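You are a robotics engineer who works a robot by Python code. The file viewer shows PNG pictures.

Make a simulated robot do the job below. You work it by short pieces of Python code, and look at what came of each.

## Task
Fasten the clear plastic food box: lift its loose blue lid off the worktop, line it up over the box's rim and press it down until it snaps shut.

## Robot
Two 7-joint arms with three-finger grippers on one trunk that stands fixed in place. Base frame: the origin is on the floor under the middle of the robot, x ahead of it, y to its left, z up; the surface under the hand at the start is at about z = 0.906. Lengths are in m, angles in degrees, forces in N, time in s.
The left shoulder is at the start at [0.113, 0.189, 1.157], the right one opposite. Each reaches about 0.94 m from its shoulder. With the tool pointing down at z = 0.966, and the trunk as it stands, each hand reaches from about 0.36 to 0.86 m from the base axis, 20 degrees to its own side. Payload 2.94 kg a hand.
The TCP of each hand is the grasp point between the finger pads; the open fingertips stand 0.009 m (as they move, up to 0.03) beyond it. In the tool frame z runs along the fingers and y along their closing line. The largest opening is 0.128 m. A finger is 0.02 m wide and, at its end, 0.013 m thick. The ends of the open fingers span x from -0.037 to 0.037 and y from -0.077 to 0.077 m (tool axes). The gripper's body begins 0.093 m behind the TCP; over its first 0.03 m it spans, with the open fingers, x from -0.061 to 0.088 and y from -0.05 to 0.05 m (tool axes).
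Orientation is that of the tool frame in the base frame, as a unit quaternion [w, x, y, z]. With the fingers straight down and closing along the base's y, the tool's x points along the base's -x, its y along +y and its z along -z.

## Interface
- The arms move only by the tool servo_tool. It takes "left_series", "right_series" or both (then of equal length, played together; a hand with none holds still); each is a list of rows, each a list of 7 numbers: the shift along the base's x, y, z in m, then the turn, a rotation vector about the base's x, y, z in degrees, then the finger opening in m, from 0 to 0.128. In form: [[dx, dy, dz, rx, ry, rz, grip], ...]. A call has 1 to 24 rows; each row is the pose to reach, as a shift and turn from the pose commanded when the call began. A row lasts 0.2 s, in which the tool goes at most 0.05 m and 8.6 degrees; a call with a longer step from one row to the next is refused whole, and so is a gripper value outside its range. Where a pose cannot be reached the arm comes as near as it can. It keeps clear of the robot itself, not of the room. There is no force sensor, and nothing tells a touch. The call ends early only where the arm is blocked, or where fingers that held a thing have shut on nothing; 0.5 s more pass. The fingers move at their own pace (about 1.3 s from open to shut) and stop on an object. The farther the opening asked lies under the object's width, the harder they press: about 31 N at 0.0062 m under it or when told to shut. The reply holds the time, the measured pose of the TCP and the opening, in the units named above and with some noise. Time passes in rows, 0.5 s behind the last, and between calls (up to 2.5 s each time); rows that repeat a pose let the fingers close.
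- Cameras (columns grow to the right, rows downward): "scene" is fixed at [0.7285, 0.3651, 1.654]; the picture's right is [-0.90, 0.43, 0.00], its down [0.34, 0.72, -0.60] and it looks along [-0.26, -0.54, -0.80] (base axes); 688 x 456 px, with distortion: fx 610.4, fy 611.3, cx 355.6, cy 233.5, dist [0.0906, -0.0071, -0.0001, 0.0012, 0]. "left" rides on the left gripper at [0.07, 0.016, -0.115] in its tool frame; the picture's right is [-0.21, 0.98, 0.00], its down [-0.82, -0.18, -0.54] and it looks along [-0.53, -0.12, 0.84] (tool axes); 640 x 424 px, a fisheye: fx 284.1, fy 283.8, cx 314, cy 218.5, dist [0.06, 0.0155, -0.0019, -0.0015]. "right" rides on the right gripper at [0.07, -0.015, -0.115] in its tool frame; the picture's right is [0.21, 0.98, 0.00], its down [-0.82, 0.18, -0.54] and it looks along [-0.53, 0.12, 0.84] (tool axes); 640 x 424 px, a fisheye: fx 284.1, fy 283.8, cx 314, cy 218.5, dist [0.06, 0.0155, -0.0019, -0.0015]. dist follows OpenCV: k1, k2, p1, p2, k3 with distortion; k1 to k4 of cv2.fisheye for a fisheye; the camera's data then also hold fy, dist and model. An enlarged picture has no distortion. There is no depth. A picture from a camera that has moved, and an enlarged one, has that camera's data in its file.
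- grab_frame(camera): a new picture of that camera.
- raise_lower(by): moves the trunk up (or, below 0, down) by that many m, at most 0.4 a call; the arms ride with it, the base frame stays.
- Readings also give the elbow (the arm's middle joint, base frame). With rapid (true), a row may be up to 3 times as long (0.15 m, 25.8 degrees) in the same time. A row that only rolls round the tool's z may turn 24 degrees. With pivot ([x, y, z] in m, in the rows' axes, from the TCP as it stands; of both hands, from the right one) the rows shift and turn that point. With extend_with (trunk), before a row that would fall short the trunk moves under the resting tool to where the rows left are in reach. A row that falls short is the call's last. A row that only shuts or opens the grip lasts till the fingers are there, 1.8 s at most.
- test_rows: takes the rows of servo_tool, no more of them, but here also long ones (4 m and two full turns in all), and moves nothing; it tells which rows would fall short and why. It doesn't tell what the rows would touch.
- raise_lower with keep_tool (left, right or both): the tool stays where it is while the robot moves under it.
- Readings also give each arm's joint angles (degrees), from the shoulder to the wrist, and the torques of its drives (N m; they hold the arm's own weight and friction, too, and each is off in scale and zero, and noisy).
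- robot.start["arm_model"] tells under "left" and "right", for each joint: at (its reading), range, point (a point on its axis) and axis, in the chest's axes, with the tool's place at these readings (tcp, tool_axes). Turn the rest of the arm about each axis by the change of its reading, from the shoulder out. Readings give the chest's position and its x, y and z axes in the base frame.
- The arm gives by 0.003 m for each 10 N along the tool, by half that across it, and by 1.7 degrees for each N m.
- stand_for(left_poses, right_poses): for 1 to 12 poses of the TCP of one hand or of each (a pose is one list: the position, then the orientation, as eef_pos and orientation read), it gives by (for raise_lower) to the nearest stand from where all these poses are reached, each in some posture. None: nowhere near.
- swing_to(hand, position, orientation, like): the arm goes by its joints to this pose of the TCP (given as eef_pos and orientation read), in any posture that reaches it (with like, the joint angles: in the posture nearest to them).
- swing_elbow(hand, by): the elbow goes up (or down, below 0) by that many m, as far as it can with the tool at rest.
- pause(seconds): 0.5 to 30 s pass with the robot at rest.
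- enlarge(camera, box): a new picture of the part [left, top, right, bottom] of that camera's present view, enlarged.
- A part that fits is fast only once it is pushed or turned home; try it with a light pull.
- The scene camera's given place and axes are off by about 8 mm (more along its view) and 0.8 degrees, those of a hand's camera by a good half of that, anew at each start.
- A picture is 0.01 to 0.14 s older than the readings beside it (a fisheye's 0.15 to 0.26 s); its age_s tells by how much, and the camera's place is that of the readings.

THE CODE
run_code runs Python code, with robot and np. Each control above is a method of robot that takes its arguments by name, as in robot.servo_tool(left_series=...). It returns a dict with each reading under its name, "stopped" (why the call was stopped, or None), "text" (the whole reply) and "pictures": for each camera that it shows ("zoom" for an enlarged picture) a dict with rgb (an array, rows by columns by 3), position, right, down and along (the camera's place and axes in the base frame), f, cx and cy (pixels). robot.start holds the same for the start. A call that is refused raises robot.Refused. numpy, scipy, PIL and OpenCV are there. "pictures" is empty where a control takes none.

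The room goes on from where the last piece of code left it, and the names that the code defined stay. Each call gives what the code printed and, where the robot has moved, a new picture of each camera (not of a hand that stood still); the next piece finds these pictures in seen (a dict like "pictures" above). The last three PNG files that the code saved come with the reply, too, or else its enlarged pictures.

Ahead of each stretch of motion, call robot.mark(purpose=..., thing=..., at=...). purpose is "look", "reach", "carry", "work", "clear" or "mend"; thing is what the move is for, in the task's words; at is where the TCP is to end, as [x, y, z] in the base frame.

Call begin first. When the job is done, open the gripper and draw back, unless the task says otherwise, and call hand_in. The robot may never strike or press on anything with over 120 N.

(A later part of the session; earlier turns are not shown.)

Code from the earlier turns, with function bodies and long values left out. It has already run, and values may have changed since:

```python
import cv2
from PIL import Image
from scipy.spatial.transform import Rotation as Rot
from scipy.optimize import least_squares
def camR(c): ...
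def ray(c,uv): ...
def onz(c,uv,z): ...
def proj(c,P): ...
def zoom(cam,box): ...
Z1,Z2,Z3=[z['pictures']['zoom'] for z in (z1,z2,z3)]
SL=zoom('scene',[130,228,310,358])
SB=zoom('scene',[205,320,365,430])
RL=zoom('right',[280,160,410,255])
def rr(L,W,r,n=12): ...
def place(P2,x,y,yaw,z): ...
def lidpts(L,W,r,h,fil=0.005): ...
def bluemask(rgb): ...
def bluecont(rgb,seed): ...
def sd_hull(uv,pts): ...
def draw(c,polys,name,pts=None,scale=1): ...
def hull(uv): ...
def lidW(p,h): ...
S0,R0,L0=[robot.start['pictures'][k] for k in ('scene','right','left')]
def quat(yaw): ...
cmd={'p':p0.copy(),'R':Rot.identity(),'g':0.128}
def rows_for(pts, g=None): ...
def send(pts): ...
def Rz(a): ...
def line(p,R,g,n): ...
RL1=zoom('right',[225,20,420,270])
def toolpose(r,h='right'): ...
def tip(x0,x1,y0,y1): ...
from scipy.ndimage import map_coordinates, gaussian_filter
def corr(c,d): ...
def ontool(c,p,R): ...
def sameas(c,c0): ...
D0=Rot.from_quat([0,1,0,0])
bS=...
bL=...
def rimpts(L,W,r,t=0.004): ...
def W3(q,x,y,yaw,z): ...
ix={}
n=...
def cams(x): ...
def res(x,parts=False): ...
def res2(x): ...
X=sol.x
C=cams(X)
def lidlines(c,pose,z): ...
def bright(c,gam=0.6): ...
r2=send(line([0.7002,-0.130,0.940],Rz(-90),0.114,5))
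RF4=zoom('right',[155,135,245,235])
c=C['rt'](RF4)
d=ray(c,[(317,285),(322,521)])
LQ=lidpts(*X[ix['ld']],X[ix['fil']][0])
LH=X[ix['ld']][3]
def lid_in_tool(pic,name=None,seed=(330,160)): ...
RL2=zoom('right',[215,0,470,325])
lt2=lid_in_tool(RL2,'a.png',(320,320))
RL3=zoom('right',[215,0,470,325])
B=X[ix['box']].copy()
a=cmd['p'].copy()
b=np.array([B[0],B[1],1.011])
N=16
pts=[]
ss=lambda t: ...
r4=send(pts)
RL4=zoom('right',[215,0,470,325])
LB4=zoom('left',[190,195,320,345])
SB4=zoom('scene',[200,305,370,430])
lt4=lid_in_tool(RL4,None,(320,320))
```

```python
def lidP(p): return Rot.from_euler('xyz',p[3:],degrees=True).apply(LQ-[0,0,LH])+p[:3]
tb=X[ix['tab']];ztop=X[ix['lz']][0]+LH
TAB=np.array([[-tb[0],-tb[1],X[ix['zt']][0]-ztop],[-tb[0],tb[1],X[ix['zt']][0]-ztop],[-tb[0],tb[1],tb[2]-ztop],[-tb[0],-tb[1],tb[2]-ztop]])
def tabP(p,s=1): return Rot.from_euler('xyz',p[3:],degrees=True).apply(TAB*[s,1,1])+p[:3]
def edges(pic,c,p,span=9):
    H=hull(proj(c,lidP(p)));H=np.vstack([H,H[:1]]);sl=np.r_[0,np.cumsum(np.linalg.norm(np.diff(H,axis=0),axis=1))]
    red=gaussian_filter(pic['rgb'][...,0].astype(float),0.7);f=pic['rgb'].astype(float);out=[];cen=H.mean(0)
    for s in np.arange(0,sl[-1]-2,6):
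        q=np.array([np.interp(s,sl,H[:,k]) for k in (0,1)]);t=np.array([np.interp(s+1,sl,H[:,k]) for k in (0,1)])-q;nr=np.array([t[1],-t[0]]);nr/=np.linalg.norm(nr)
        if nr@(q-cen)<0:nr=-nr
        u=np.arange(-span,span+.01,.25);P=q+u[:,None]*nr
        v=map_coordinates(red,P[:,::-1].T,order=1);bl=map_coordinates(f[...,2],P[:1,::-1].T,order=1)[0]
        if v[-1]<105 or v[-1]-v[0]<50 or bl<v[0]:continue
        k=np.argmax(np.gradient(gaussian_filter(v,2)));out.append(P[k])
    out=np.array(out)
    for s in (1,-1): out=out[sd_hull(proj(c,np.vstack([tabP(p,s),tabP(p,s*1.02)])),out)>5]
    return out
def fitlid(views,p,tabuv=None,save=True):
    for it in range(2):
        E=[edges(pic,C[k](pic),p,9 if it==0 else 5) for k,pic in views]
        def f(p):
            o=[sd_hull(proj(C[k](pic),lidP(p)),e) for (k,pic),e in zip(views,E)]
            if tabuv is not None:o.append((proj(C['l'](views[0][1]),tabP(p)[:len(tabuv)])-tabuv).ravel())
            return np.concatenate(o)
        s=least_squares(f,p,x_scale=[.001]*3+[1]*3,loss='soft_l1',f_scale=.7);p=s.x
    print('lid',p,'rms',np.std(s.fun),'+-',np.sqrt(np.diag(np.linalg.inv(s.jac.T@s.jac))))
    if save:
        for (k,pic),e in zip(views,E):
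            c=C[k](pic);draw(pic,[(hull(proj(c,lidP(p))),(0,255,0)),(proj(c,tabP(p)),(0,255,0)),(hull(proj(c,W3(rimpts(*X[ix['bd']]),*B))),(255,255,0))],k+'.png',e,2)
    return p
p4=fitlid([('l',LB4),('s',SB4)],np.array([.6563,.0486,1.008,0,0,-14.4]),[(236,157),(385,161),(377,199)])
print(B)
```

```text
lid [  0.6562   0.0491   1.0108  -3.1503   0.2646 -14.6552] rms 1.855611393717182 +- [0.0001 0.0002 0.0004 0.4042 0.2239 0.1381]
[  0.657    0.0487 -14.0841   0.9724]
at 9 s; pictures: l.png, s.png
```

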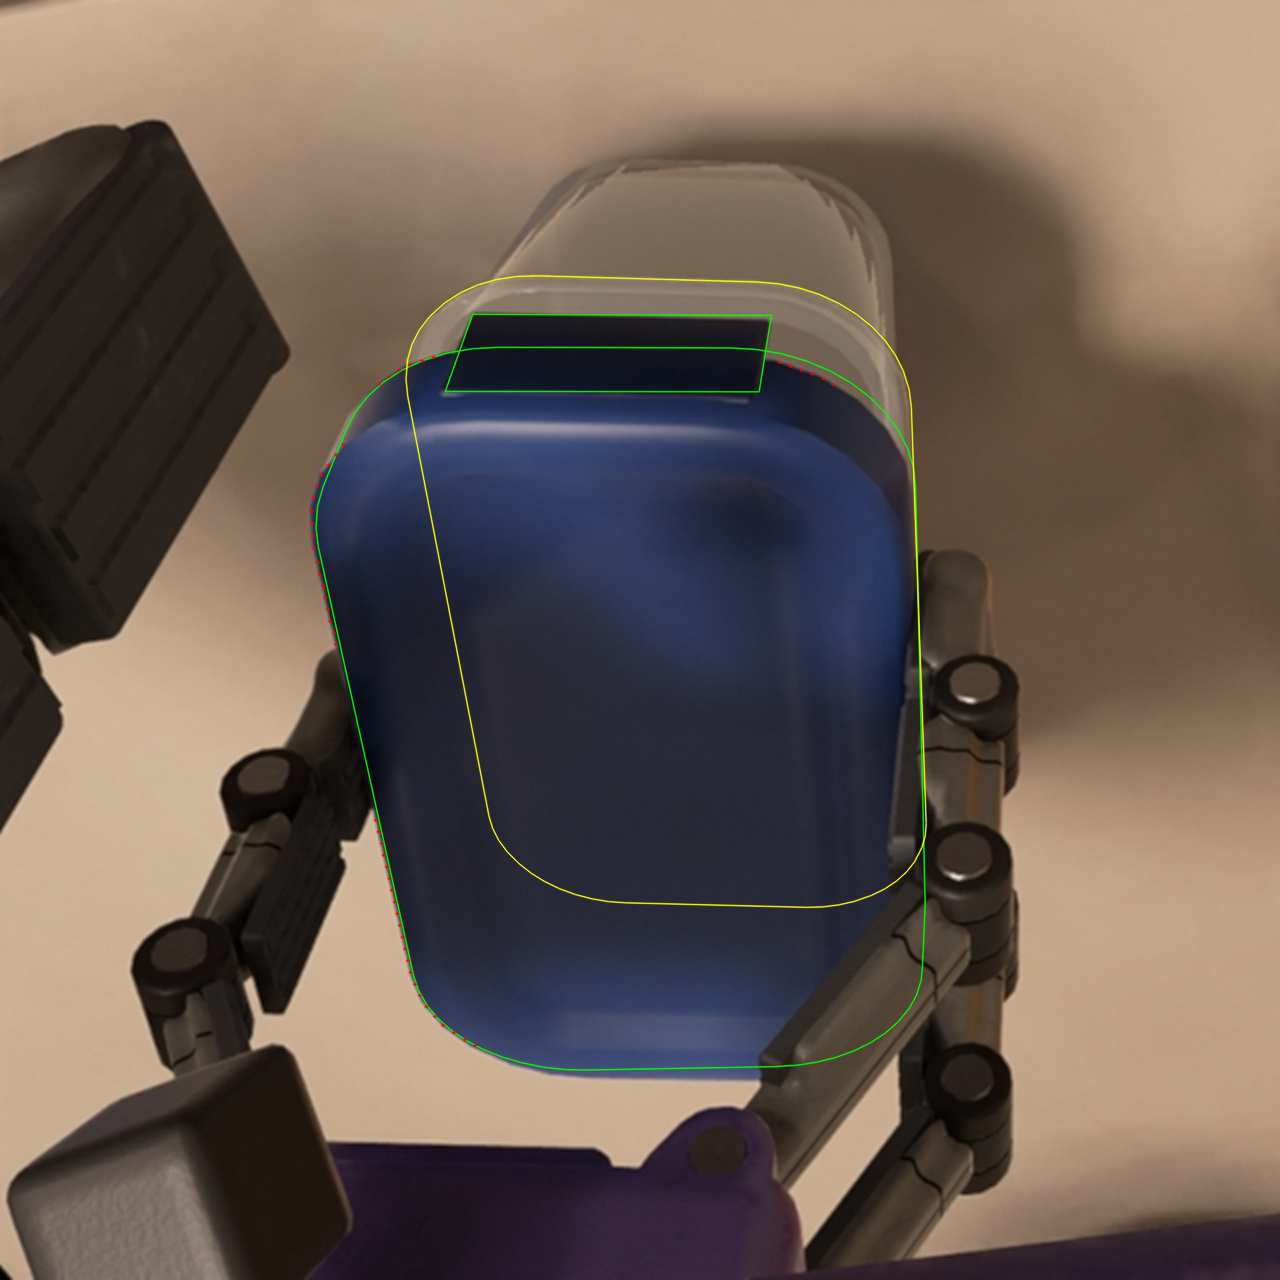

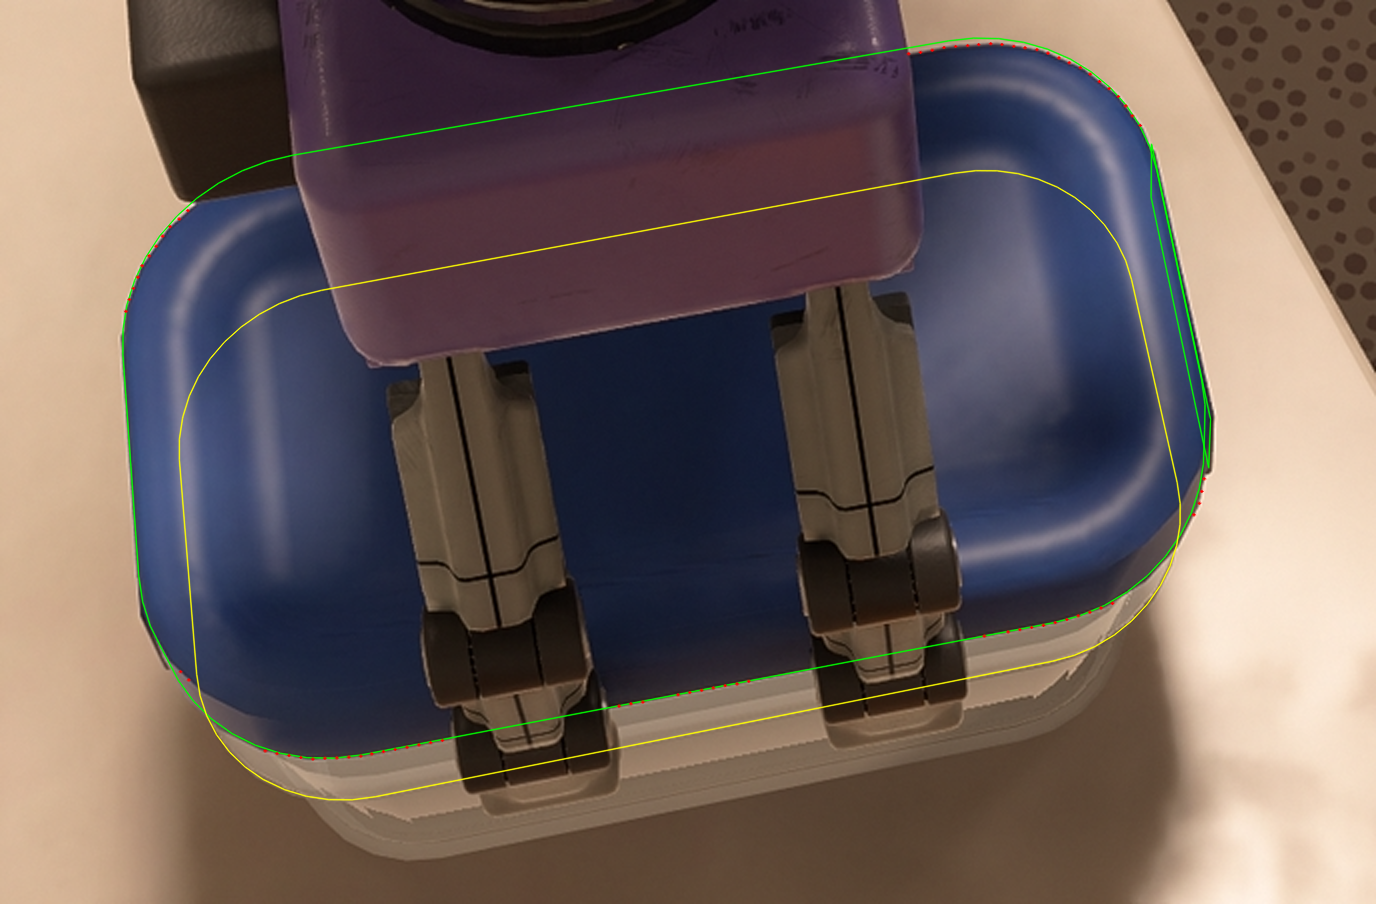

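```python
print({k:LB4[k] for k in ('position','right','down','along','f','cx','cy')})
def edges2(pic,c,p,span=9,Q=None):
    H=hull(proj(c,lidP(p)));H=np.vstack([H,H[:1]]);sl=np.r_[0,np.cumsum(np.linalg.norm(np.diff(H,axis=0),axis=1))]
    f=pic['rgb'].astype(float);red=gaussian_filter(f[...,0],0.7);blu=gaussian_filter(f[...,2],0.7);out=[];cen=H.mean(0)
    for s in np.arange(0,sl[-1]-2,7):
        q=np.array([np.interp(s,sl,H[:,k]) for k in (0,1)]);t=np.array([np.interp(s+1,sl,H[:,k]) for k in (0,1)])-q;nr=np.array([t[1],-t[0]]);nr/=np.linalg.norm(nr)
        if nr@(q-cen)<0:nr=-nr
        u=np.arange(-span,span+.01,.25);P=q+u[:,None]*nr
        v=map_coordinates(red,P[:,::-1].T,order=1);bl=map_coordinates(blu,P[:,::-1].T,order=1)
        if v[-1]<92 or v[-1]-v[0]<35 or bl[0]<v[0]*.95 or bl[-1]>v[-1]*.9:continue
        k=np.argmax(np.gradient(gaussian_filter(v,2)));out.append(P[k])
    out=np.array(out)
    for s in (1,-1):
        tu=proj(c,tabP(p,s*1.01))
        if sd_hull(proj(c,lidP(p)),tu).max()>-2: out=out[sd_hull(np.vstack([tu,proj(c,tabP(p,s*.99))]),out)>6]
    return out
pl0=np.r_[X[ix['lid']][:2],ztop,0,0,X[ix['lid']][2]]
pl4=np.array([.6563,.0486,1.009,-1,0,-14.4])
V0=[(k,pic,edges2(pic,C[k](pic),pl0,6)) for k,pic in (('r0',RL),('r1',RL1),('s',SL),('l',Z3))]
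V4=[(k,pic,edges2(pic,C[k](pic),pl4,9)) for k,pic in (('l',LB4),('s',SB4))]
crt=lambda pic,x:corr(ontool(pic,np.zeros(3),D0),x[ix['dr']])
E2=edges2(RL2,crt(RL2,X),lt2,6);E4=edges2(RL4,crt(RL4,X),lt4,6)
for (k,pic,e) in V4: draw(pic,[(hull(proj(C[k](pic),lidP(pl4))),(0,255,0)),(proj(C[k](pic),tabP(pl4)),(0,255,0))],k+'.png',e,2)
print(robot.grab_frame(camera='left')['text'])
```

```text
{'position': array([0.3815, 0.2011, 1.2833]), 'right': array([0.2137, 0.9769, 0.0001]), 'down': array([ 0.8218, -0.1798,  0.5406]), 'along': array([ 0.5282, -0.1155, -0.8413]), 'f': 1092.7, 'cx': 574.2, 'cy': 95.5}
taken
at 9 s; pictures: l.png, s.png
```

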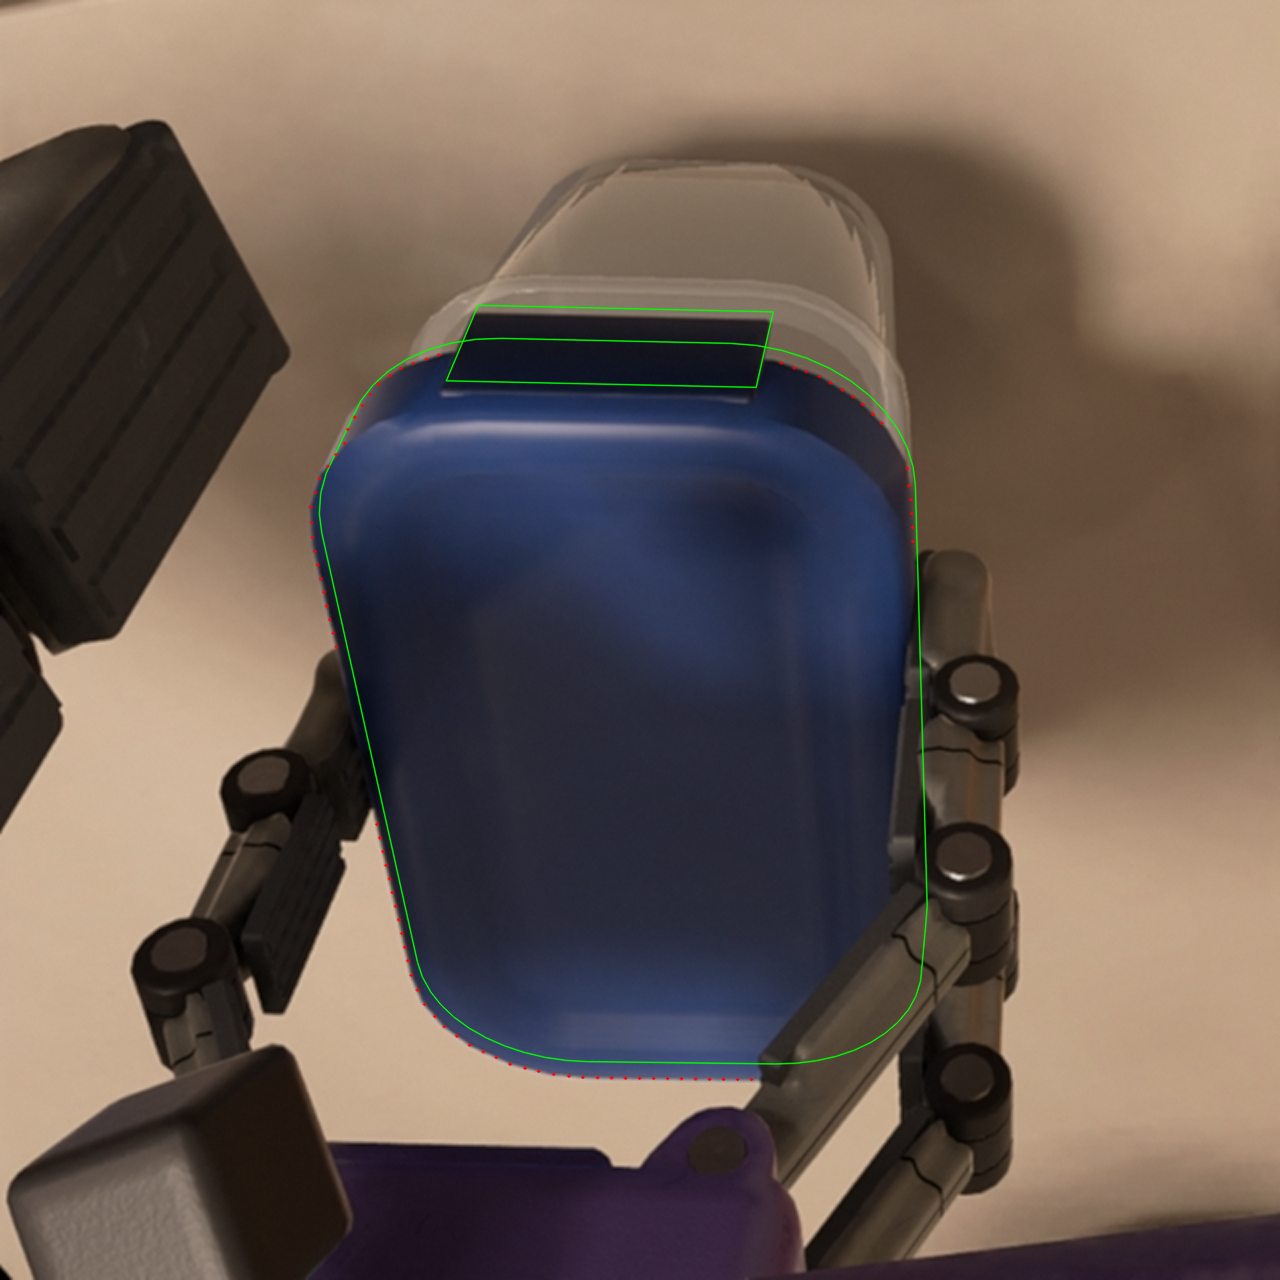

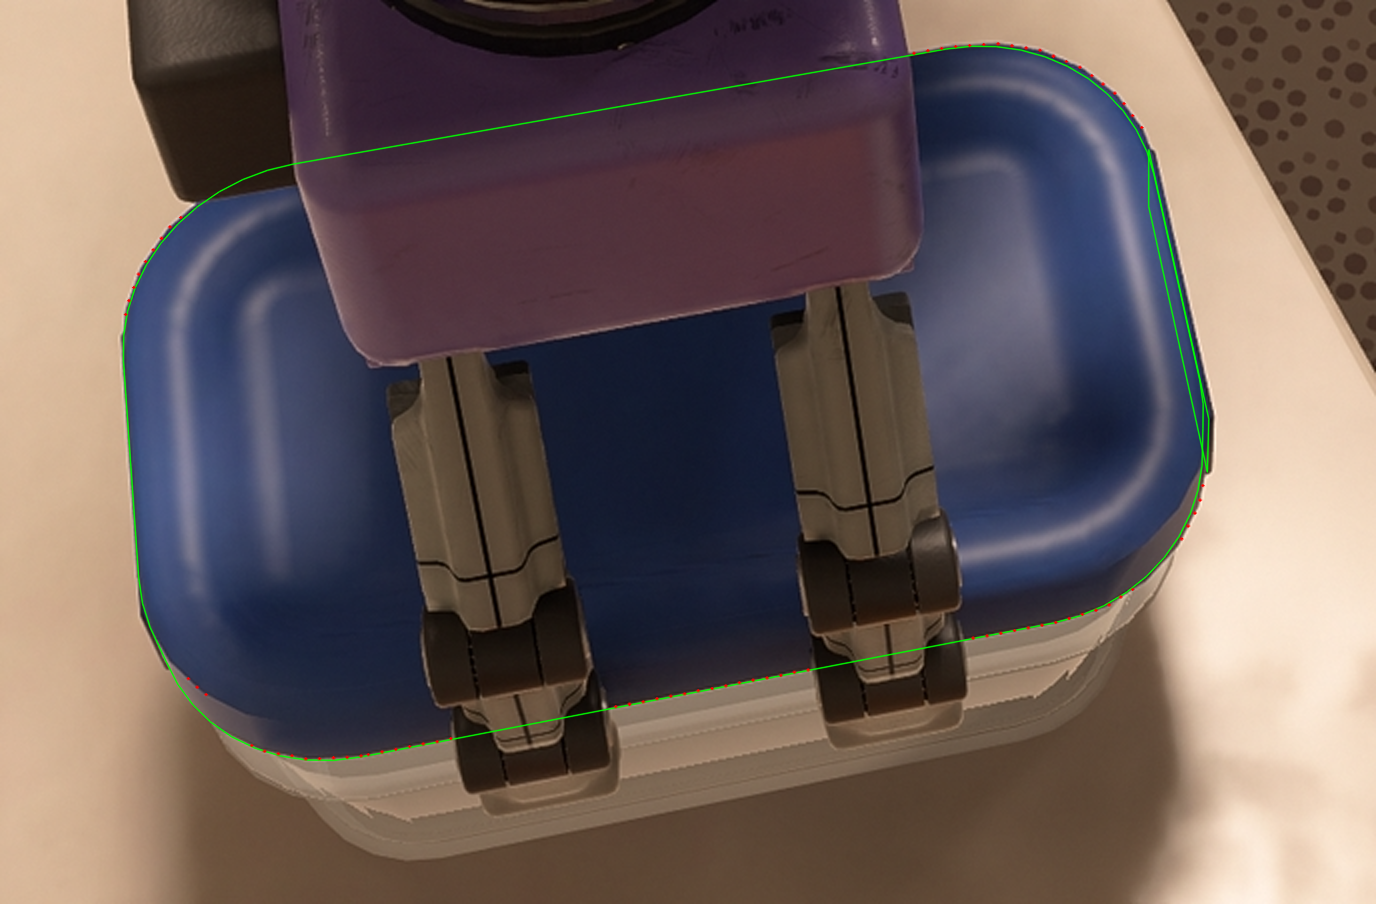

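```python
n0=len(X)
for k,v in dict(e2=6,e4=6,h4=6).items(): ix[k]=slice(n,n+v);n+=v
x1=np.r_[X,np.zeros(12),lt4]
tp2,tR2=toolpose(r2);tp4,tR4=toolpose(r4)
e=V4[1][2];V4[1]=(V4[1][0],V4[1][1],e[~((e[:,0]<115)&(e[:,1]>330))])
def lid4(x):
    g=lambda k:x[ix[k]];R=Rot.from_rotvec(g('e4')[3:],degrees=True)*tR4*D0.inv()
    return tp4+g('e4')[:3]+R.apply(g('h4')[:3]),R*Rot.from_euler('xyz',g('h4')[3:],degrees=True)
def res3(x,parts=False):
    g=lambda k:x[ix[k]];o=res(x,True);o['prior'][31]*=0.05;o['prior'][30]*=0.6;Cx=cams(x)
    Q=lidpts(*g('ld'),g('fil')[0]);h=g('ld')[3];lid=W3(Q,*g('lid'),g('lz')[0])
    for k,pic,e in V0:o['lid'+k]=sd_hull(proj(Cx[k](pic),lid),e)/1.5
    c=corr(ontool(RL2,tp2+g('e2')[:3],Rot.from_rotvec(g('e2')[3:],degrees=True)*tR2),g('dr'))
    o['lid2']=sd_hull(proj(c,lid),E2)/2.5
    o['lid4']=sd_hull(proj(crt(RL4,x),Rot.from_euler('xyz',g('h4')[3:],degrees=True).apply(Q-[0,0,h])+g('h4')[:3]),E4)/2.5
    p,R=lid4(x)
    for k,pic,e in V4:o['held'+k]=sd_hull(proj(Cx[k](pic),R.apply(Q-[0,0,h])+p),e)/1.2
    t=g('tab');zt_=g('lz')[0]+h;T=np.array([[-t[0],-t[1],g('zt')[0]],[-t[0],t[1],g('zt')[0]],[-t[0],t[1],t[2]],[-t[0],-t[1],t[2]]])-[0,0,zt_]
    o['tab4']=(proj(Cx['l'](LB4),R.apply(T)+p)-[(236,156),(385,160),(376,200),(221,196)]).ravel()/1.2
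    o['pe']=np.r_[g('e2')/([.0005]*3+[.1]*3),g('e4')/([.0005]*3+[.1]*3)]
    return o if parts else np.concatenate(list(o.values()))
sol=least_squares(res3,x1,x_scale='jac',loss='soft_l1',f_scale=1.5);X2=sol.x
sd=np.sqrt(np.diag(np.linalg.inv(sol.jac.T@sol.jac)))
for k in ix: print(k,X2[ix[k]],'+-',sd[ix[k]])
for k,v in res3(X2,True).items(): print(k,round(float(np.sqrt(np.mean(v**2))),2),round(float(abs(v).max()),2))
p,R=lid4(X2);print('lid',p,R.as_euler('xyz',degrees=True))
C2=cams(X2);Q=lidpts(*X2[ix['ld']],X2[ix['fil']][0])-[0,0,X2[ix['ld']][3]]
for k,pic,e in V4:
    c=C2[k](pic);draw(pic,[(hull(proj(c,R.apply(Q)+p)),(0,255,0)),(hull(proj(c,W3(rimpts(*X2[ix['bd']]),*X2[ix['box']]))),(255,255,0))],k+'.png',e,2)
```

```text
ds [ 0.0046 -0.0066 -0.0149  0.0048 -0.7993  0.0467] +- [0.001  0.0011 0.0012 0.0612 0.0696 0.0853]
dl [ 0.0014  0.0008  0.0011 -0.0031  0.3212  0.1605] +- [0.0003 0.0005 0.0009 0.0689 0.0525 0.065 ]
dr [-0.0046  0.0029  0.0002  0.0419  0.1964  0.2904] +- [0.0004 0.0005 0.0008 0.1026 0.1165 0.0996]
e0 [ 0.0005 -0.0002 -0.0005 -0.087   0.0312 -0.0908] +- [0.0005 0.0005 0.0005 0.1056 0.0861 0.0921]
e1 [-0.0007 -0.0005 -0.001  -0.0577  0.011   0.2168] +- [0.0004 0.0004 0.0004 0.0999 0.0968 0.1165]
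lid [ 0.7001 -0.1303 90.0219] +- [0.0003 0.0004 0.1013]
ld [0.1695 0.0973 0.0298 0.0167] +- [0.0004 0.0002 0.0003 0.0008]
lz [0.9211] +- [0.001]
box [  0.6569   0.0477 -14.0005   0.972 ] +- [0.0003 0.0003 0.1629 0.0009]
bd [0.1633 0.0911 0.0265] +- [0.0003 0.0003 0.0005]
grid [-0.0954 -0.876  -0.0674  0.3041] +- [0.0018 0.0023 0.0713 0.0004]
zt [0.9122] +- [0.0012]
tab [0.0848 0.0247 0.9333] +- [0.0005 0.0002 0.0011]
fil [0.0011] +- [0.0011]
hole [ 0.5971 -0.2952  0.9536] +- [0.0006 0.0007 0.0014]
ft [ 0.     -0.      0.0003] +- [0.0002 0.0003 0.0007]
e2 [ 0.      0.      0.0005 -0.0149 -0.006  -0.0515] +- [0.0003 0.0003 0.0004 0.0926 0.0982 0.0925]
e4 [-0.0002  0.      0.0039  0.0304  0.0218  0.0457] +- [0.0003 0.0003 0.0005 0.1006 0.0938 0.0924]
h4 [ 0.0003 -0.0004 -0.0008 -0.4029  0.0402  0.1327] +- [0.0003 0.0002 0.0011 0.241  0.1448 0.1173]
prior 1.0 2.17
lidr0 0.72 2.54
lidr1 0.28 1.15
lids 0.28 0.73
lidl 0.24 0.44
boxs 0.9 1.92
boxl 1.46 2.82
fl0 0.8 1.81
fl1 0.81 1.66
fl2 0.52 0.67
fl3 1.09 1.82
rf 0.45 1.18
lf 0.42 0.91
sf 0.81 1.31
tab 0.82 1.51
hole 0.37 0.76
lid2 0.23 0.68
lid4 0.19 0.48
heldl 0.51 1.9
helds 0.39 1.12
tab4 0.55 0.94
pe 2.3 7.86
lid [0.6563 0.0482 1.0118] [ -0.4925   0.0545 -14.4128]
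at 9 s; pictures: l.png, s.png
```

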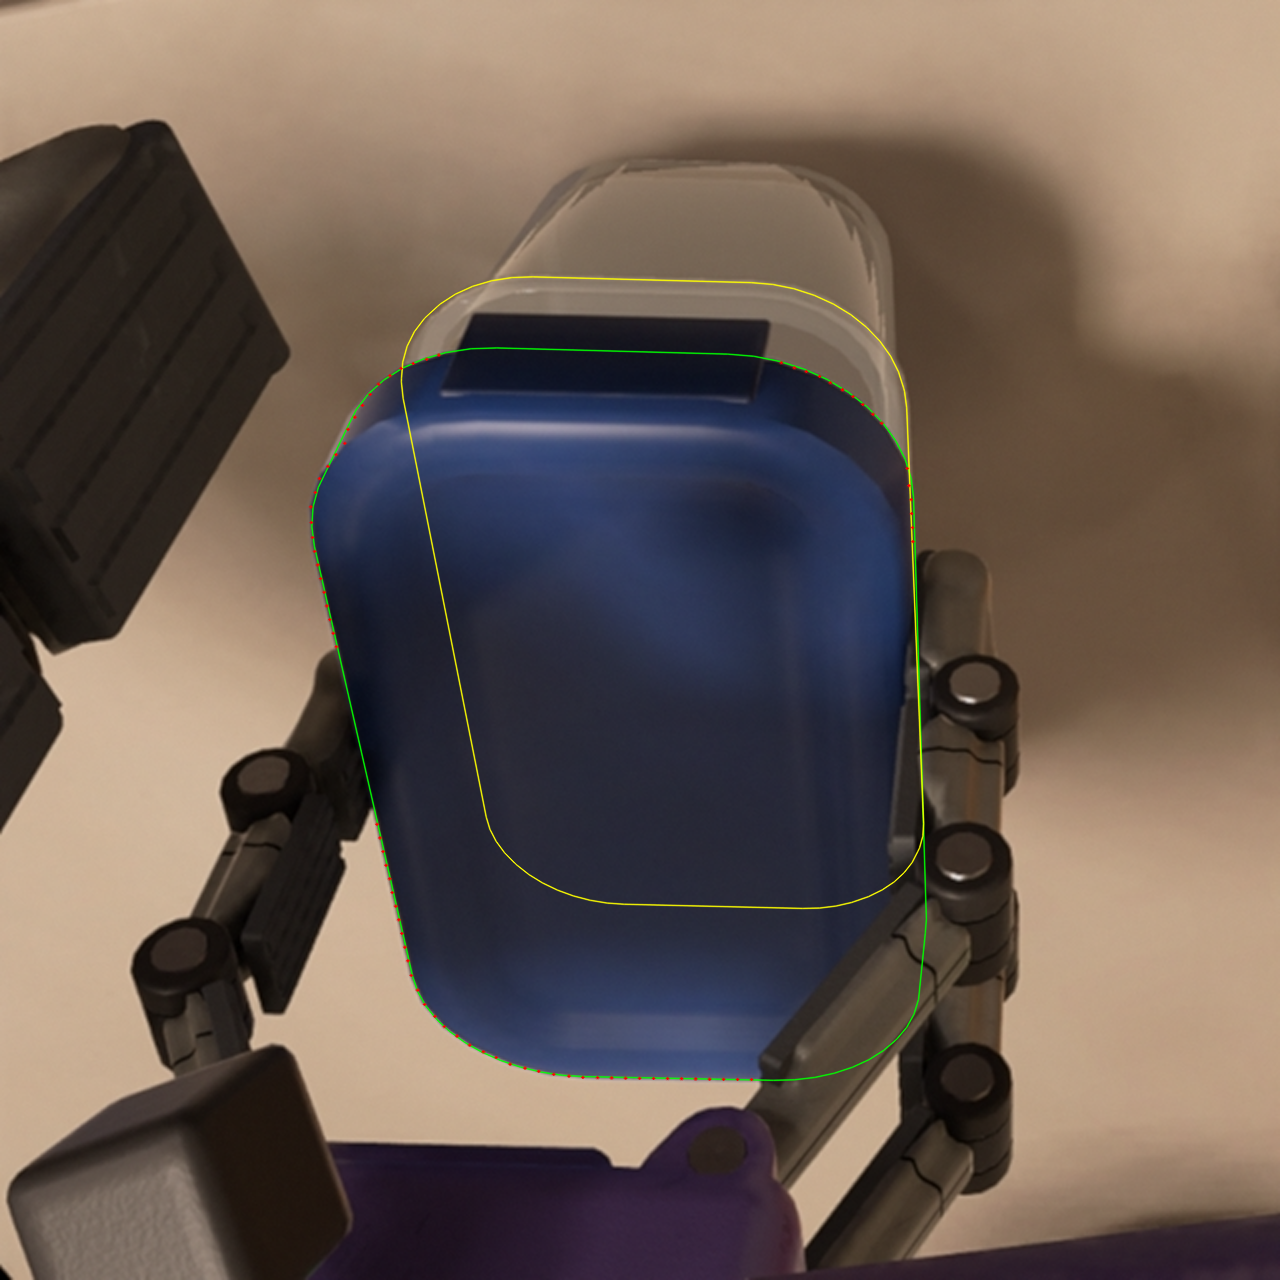

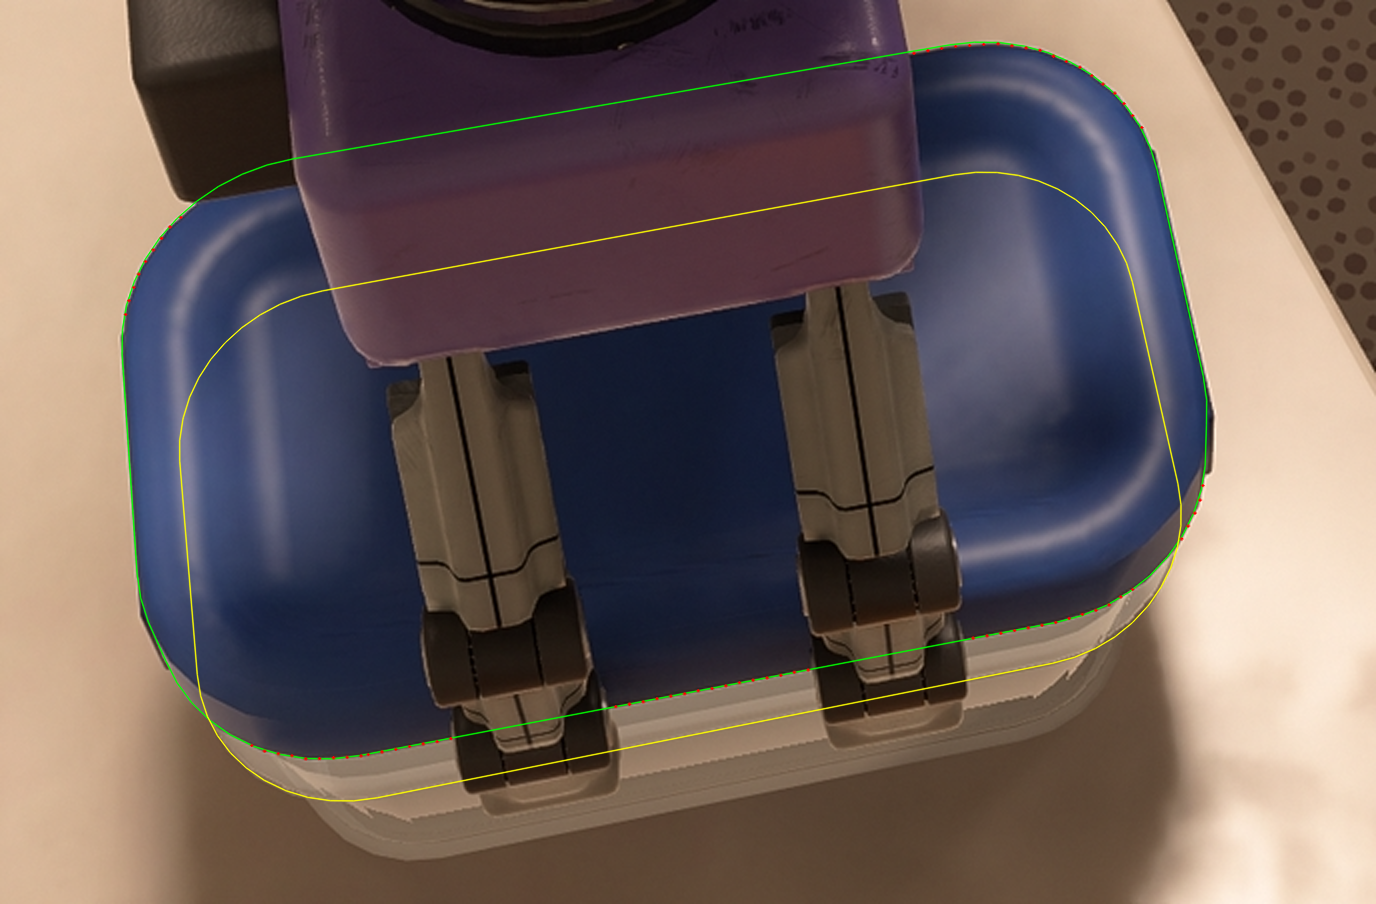

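```python
X=X2;C=C2;B=X[ix['box']].copy();LQ=lidpts(*X[ix['ld']],X[ix['fil']][0]);LH=X[ix['ld']][3]
tb=X[ix['tab']];ztop=X[ix['lz']][0]+LH
TAB=np.array([[-tb[0],-tb[1],X[ix['zt']][0]-ztop],[-tb[0],tb[1],X[ix['zt']][0]-ztop],[-tb[0],tb[1],tb[2]-ztop],[-tb[0],-tb[1],tb[2]-ztop]])
edges=edges2
def jac(r):
    m=robot.start['arm_model']['right'];q=np.array(r['right_joint angles'])-m['at'];P=np.array(m['point']+[m['tcp']]);A=np.array(m['axis'])
    for i in range(7):
        R=Rot.from_rotvec(A[i]*q[i],degrees=True);P[i+1:]=P[i]+R.apply(P[i+1:]-P[i])
        if i<6:A[i+1:]=R.apply(A[i+1:])
    Rc=np.array(r['chest axes']);return np.cross(A,P[7]-P[:7])@Rc,A@Rc,P[7]@Rc+r['chest position']
def force(r,ref):
    J=jac(r)[0];return np.linalg.lstsq(J,-(np.array(r['right_joint torques'])-ref['right_joint torques']),rcond=None)[0]
tgt=np.array([0.6576,0.0485,0.980]);Rt=cmd['R']*Rot.from_euler('xyz',[0.4,0,0.35],degrees=True)
robot.mark(purpose='carry',thing='blue lid',at=[float(v) for v in tgt])
r5=send(line(tgt,Rt,0.087,6))
print(jac(r5)[0][:,2],jac(r5)[2],'F',force(r5,r4))
def look(r,save=False):
    a=zoom('right',[215,0,470,325]);b=zoom('left',[190,195,320,345]);c=zoom('scene',[200,305,370,430])
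    lt=lid_in_tool(a,None,(320,320))
    p=fitlid([('l',b),('s',c)],np.r_[np.array(r['right_eef_pos'])+[0,0,lt[2]+0.002],0,0,-14.1],save=save)
    return a,b,c,lt,p
v5=look(r5)
```

```text
t 10.8 stop None cmd [0.6576 0.0485 0.98  ] pos [0.6559, 0.0479, 0.986] rpy [ -0.1962   0.6687 -13.7822] grip 0.0973
  q [118.6, 36.9, -64.9, 72.8, -91.5, 100.3, -104.3] tau [24.3, 5.49, 7.23, 0.09, -0.54, -1.02, 0.06] left [0.4505, 0.1864, 1.1678]
[ 0.5777  0.1333  0.3366  0.0165  0.002   0.0019 -0.    ] [0.657  0.0483 0.9852] F [-0.8893 -3.7744 10.3348]
lid top centre rel. TCP [ 0.0004 -0.     -0.0009 -1.0982  0.8735  0.2072] rms 0.9035816743466424
lid [  0.6567   0.049    0.9879   0.3977   1.8919 -13.5895] rms 1.3283034474326914 +- [0.0001 0.0001 0.0002 0.2324 0.1249 0.0994]
at 11 s; pictures: scene, right, 042_zoom.png, 043_zoom.png, 044_zoom.png
```

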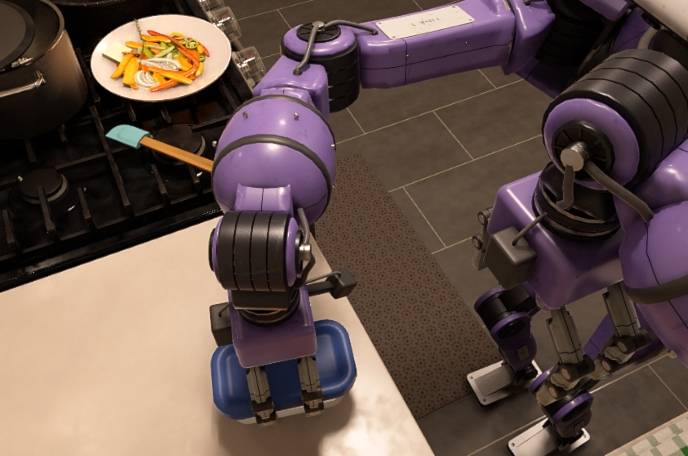

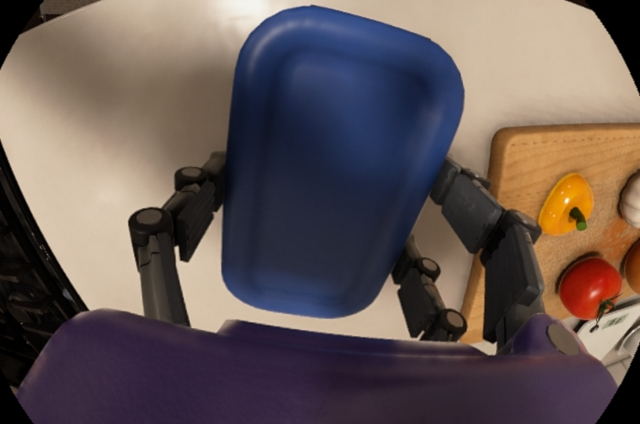

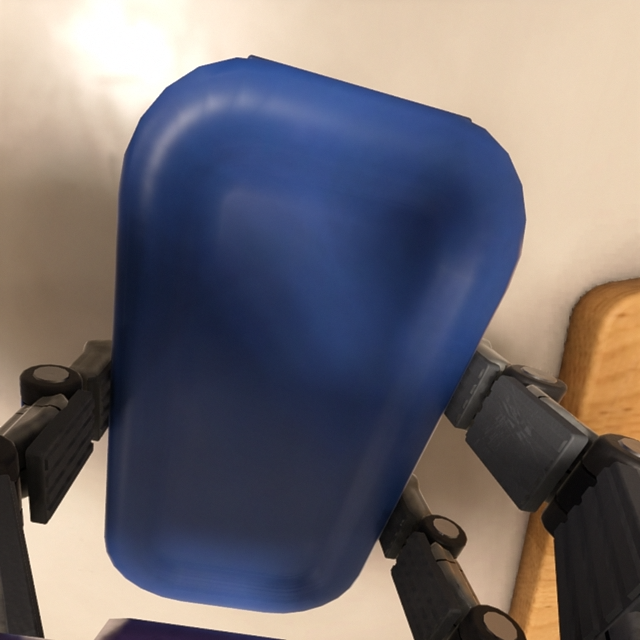

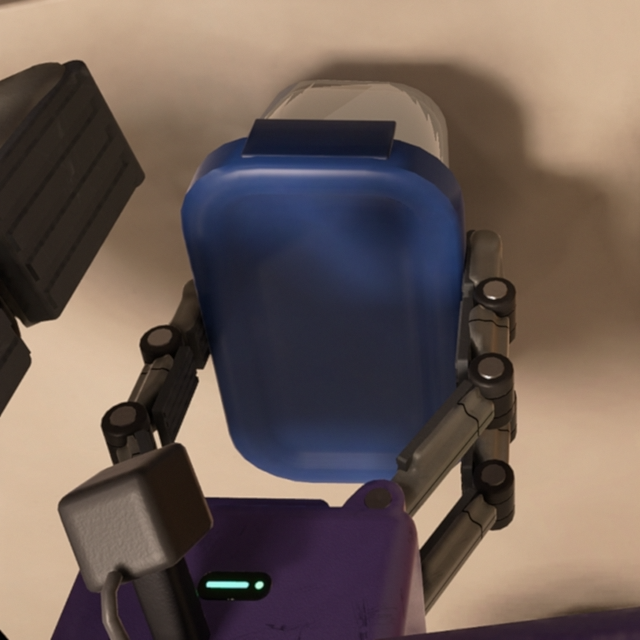

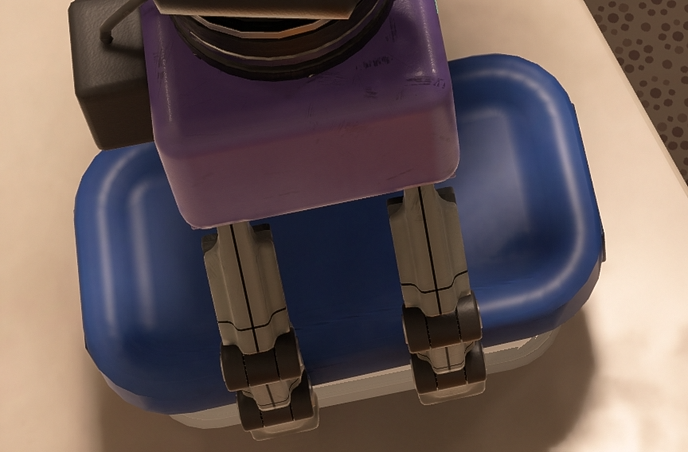

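```python
def warp(src,dst):
    s=dst['f']/src['f'];M=np.array([[s,0,dst['cx']-s*src['cx']],[0,s,dst['cy']-s*src['cy']]])
    return cv2.warpAffine(src['rgb'],M,dst['rgb'].shape[1::-1],flags=cv2.INTER_CUBIC)
LN=zoom('left',[215,203,293,270]);SN=zoom('scene',[285,345,365,425]);SM=zoom('scene',[205,360,290,432])
p5=fitlid([('l',v5[1]),('s',v5[2])],v5[4],[(254,119),(396,122),(388,160),(241,156)],save=False)
def over(pic,k,p,name):
    c=C[k](pic);R=Rot.from_euler('xyz',p[3:],degrees=True)
    draw(bright(pic,.7),[(proj(c,R.apply(np.c_[rr(*X[ix['ld']][:3]),np.zeros(48)-LH])+p[:3]),(0,255,0)),(proj(c,tabP(p)),(0,255,0)),(proj(c,place(rr(*X[ix['bd']]),*B)),(255,255,0))],name,None,2)
over(LN,'l',p5,'a.png')
Image.fromarray(np.vstack([np.hstack([warp(Z3,LN)[:320],warp(LB4,LN)[:320]]),np.hstack([LN['rgb'][:320],np.clip(128+3*(LN['rgb'].astype(int)-warp(LB4,LN)),0,255).astype(np.uint8)[:320]])])).save('b.png')
Image.fromarray(cv2.resize(np.vstack([warp(SB,SB4)[280:],SB4['rgb'][280:],v5[2]['rgb'][280:]]),None,fx=2,fy=2,interpolation=cv2.INTER_CUBIC)).save('c.png')
Jv,Jw,_=jac(r5);print(Jv,Jw)
```

```text
lid [  0.6566   0.0491   0.9878   0.4316   1.7841 -13.6386] rms 1.2741832574157312 +- [0.0001 0.0001 0.0002 0.2326 0.1138 0.1006]
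[[ 0.103   0.1687  0.5777]
 [ 0.2737 -0.5309  0.1333]
 [ 0.0279  0.1763  0.3366]
 [-0.2419  0.1694  0.0165]
 [-0.2065  0.1102  0.002 ]
 [-0.112  -0.2099  0.0019]
 [-0.      0.0001 -0.    ]] [[ 0.155  -0.9554  0.2513]
 [-0.0325 -0.2592 -0.9653]
 [ 0.9818 -0.1891  0.0177]
 [-0.0499 -0.1669  0.9847]
 [ 0.4653  0.8685  0.1709]
 [-0.8822  0.4709  0.0085]
 [-0.0114 -0.0032 -1.    ]]
at 11 s; pictures: a.png, b.png, c.png
```

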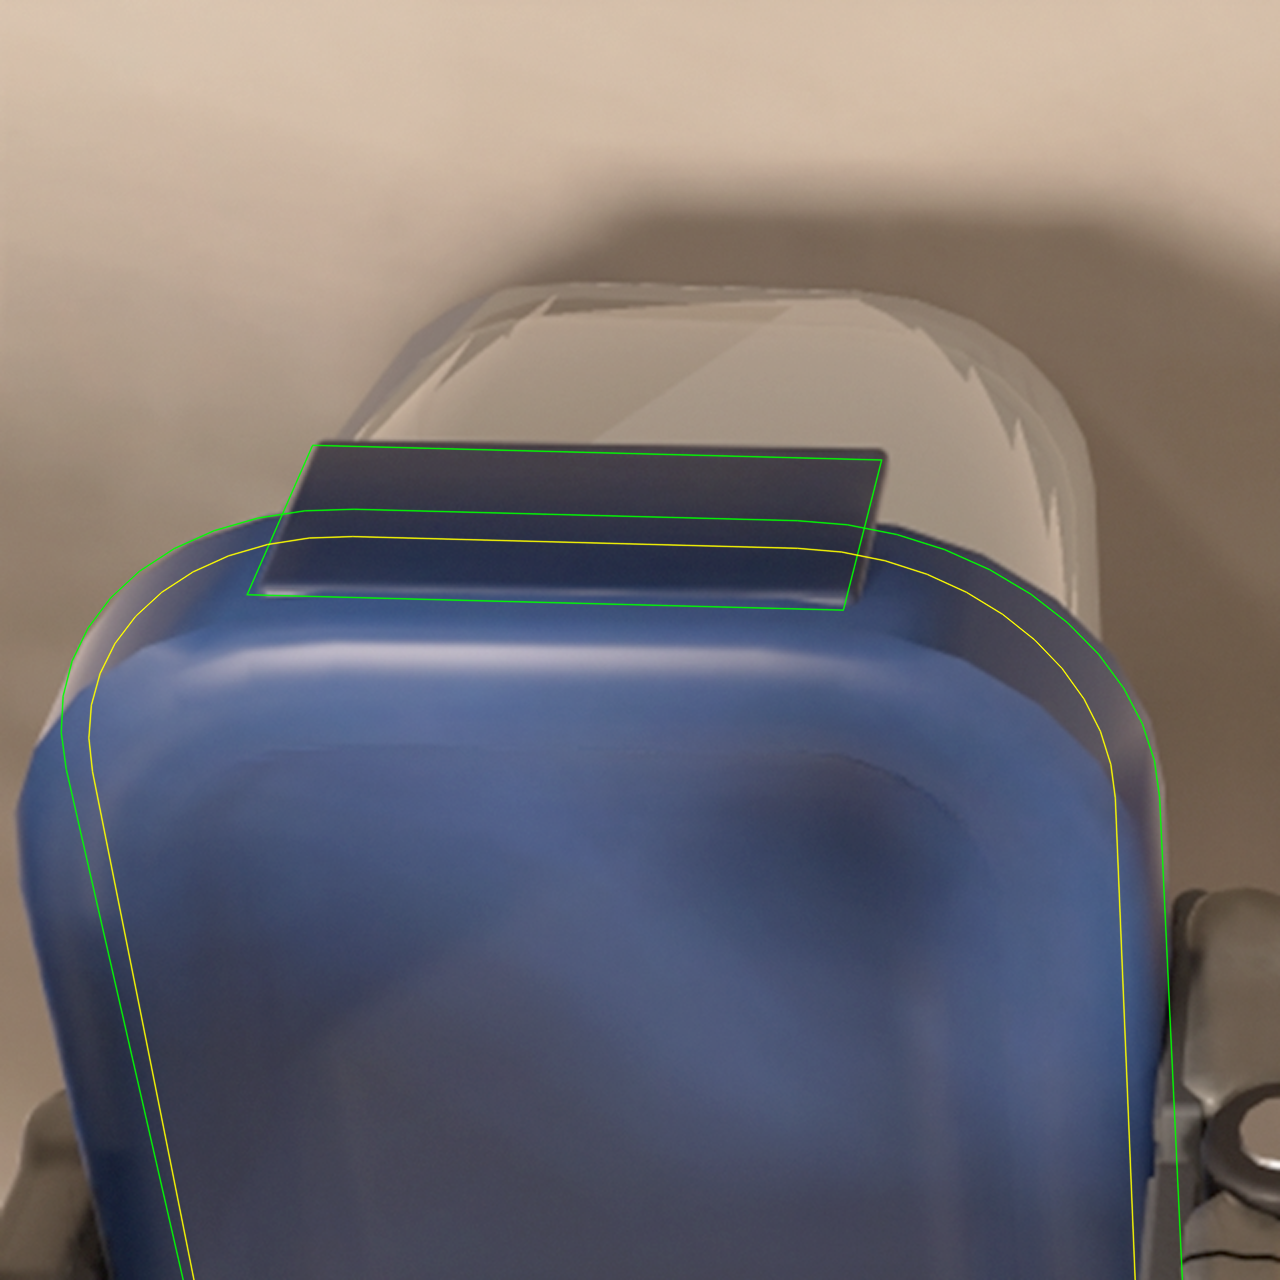

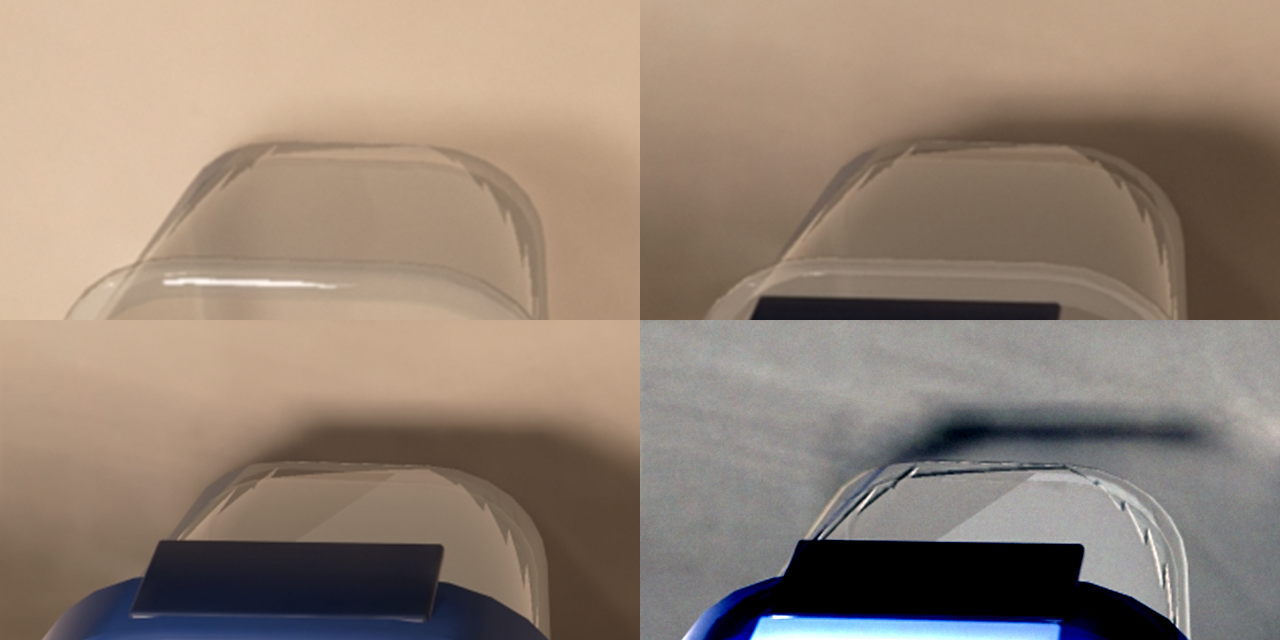

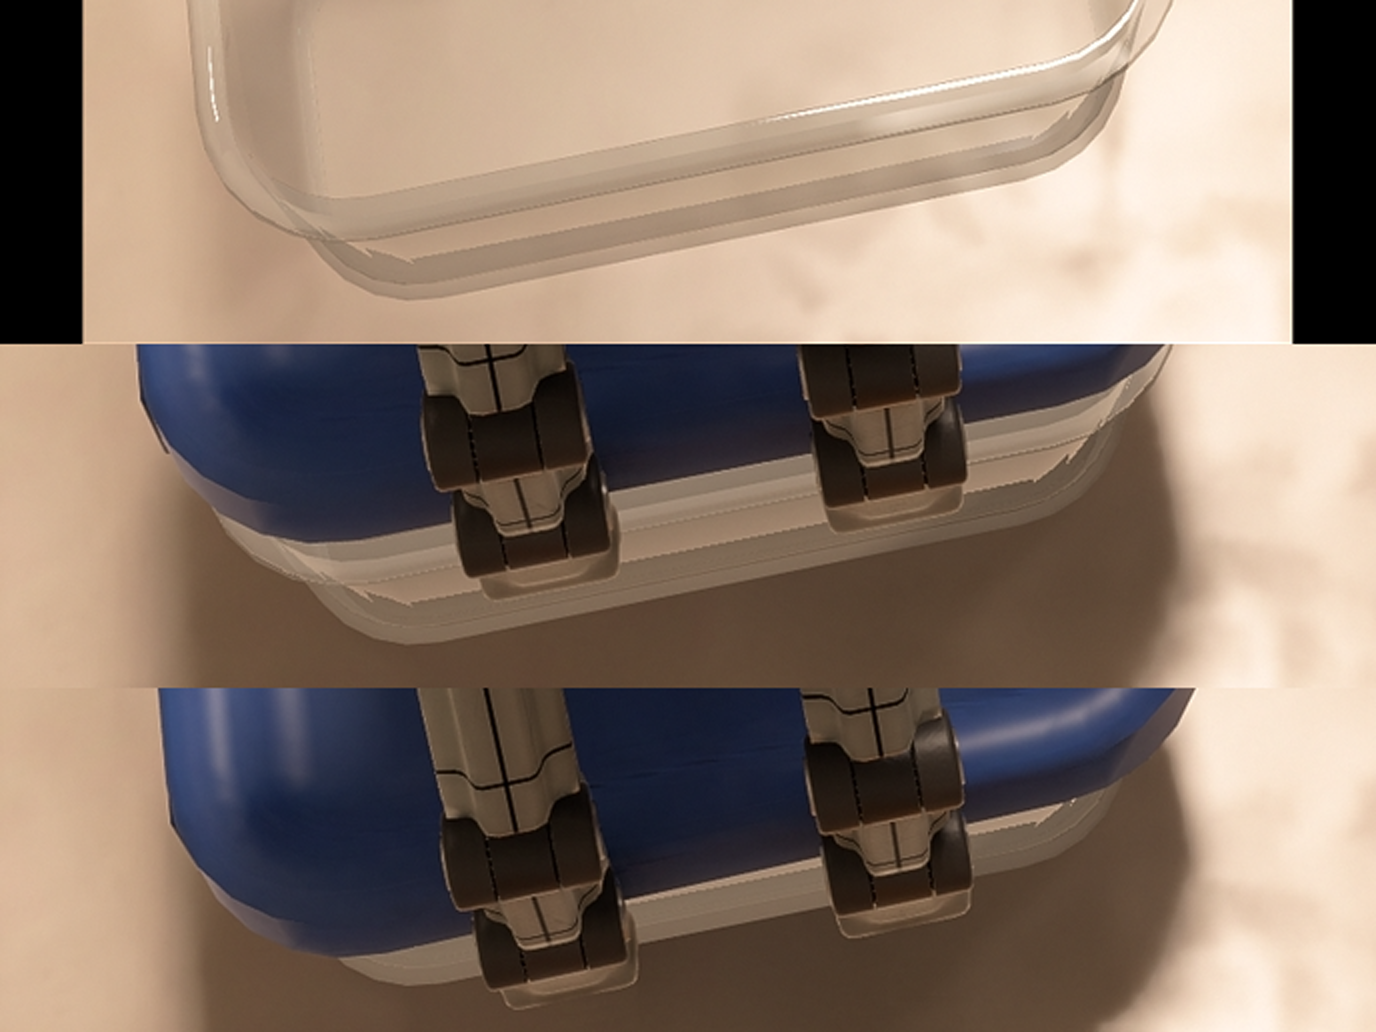

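```python
def leftdrift():
    Ln=robot.grab_frame(camera='left')['pictures']['left']
    g0=cv2.cvtColor(L0['rgb'],cv2.COLOR_RGB2GRAY);g1=cv2.cvtColor(Ln['rgb'],cv2.COLOR_RGB2GRAY)
    def nrm(g):
        g=np.log(g.astype(np.float32)+8);return np.clip(128+200*(gaussian_filter(g,.8)-gaussian_filter(g,5)),0,255).astype(np.uint8)
    m=np.zeros_like(g0);m[215:330,330:425]=1;m[5:95,385:590]=1;m[250:325,0:95]=1;m[205:235,80:110]=1;m[145:185,175:290]=1
    a=cv2.goodFeaturesToTrack(nrm(g0),150,0.03,6,mask=m);b,st,er=cv2.calcOpticalFlowPyrLK(nrm(g0),nrm(g1),a,None,winSize=(15,15),maxLevel=1)
    a,b=a[st[:,0]>0,0],b[st[:,0]>0,0];c=cams(X)['l'](L0);P=onz(c,a,0.925)
    s=least_squares(lambda d:np.r_[(proj(corr(c,d),P)-b).ravel()/.1,d/([.0005]*3+[.1]*3)],np.zeros(6),loss='soft_l1',x_scale=[.001]*3+[.1]*3)
    print('drift',s.x,np.median(b-a,0),len(a));return s.x
dd=leftdrift();C=cams(X);base_l=C['l'];C['l']=lambda c:corr(base_l(c),dd)
p5=fitlid([('l',v5[1]),('l',LN),('s',v5[2])],p5,save=True)
def rel(p): print('lid minus box (box axes, mm)',Rz(-B[2]).apply(p[:3]-B[[0,1,3]])*1000,'yaw',p[5]-B[2])
rel(p5)
for k,pic,pts_ in (('s',SB,bS),('l',Z3,bL)):
    s=least_squares(lambda b:sd_hull(proj(cams(X)[k](pic),W3(rimpts(*b[3:5],X[ix['bd']][2]),*b[:3],B[3])),pts_),np.r_[B[:3],X[ix['bd']][:2]],x_scale=[.001,.001,1,.001,.001]);print(k,s.x,np.std(s.fun))
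```

```text
drift [-0.0004 -0.0004 -0.0007  0.0255 -0.0187 -0.0071] [0.1826 0.1624] 116
lid [  0.6565   0.0492   0.9875  -0.3553   1.5427 -13.931 ] rms 0.8855754957639397 +- [0.0001 0.0001 0.0002 0.1286 0.0692 0.0679]
lid minus box (box axes, mm) [-0.7749  1.3052 15.5281] yaw 0.06946864517934692
s [  0.6569   0.0474 -13.8531   0.1631   0.0913] 0.5616761890712575
l [  0.6569   0.0485 -14.3172   0.164    0.0907] 0.45117080090024547
at 11 s; pictures: l.png, s.png
```

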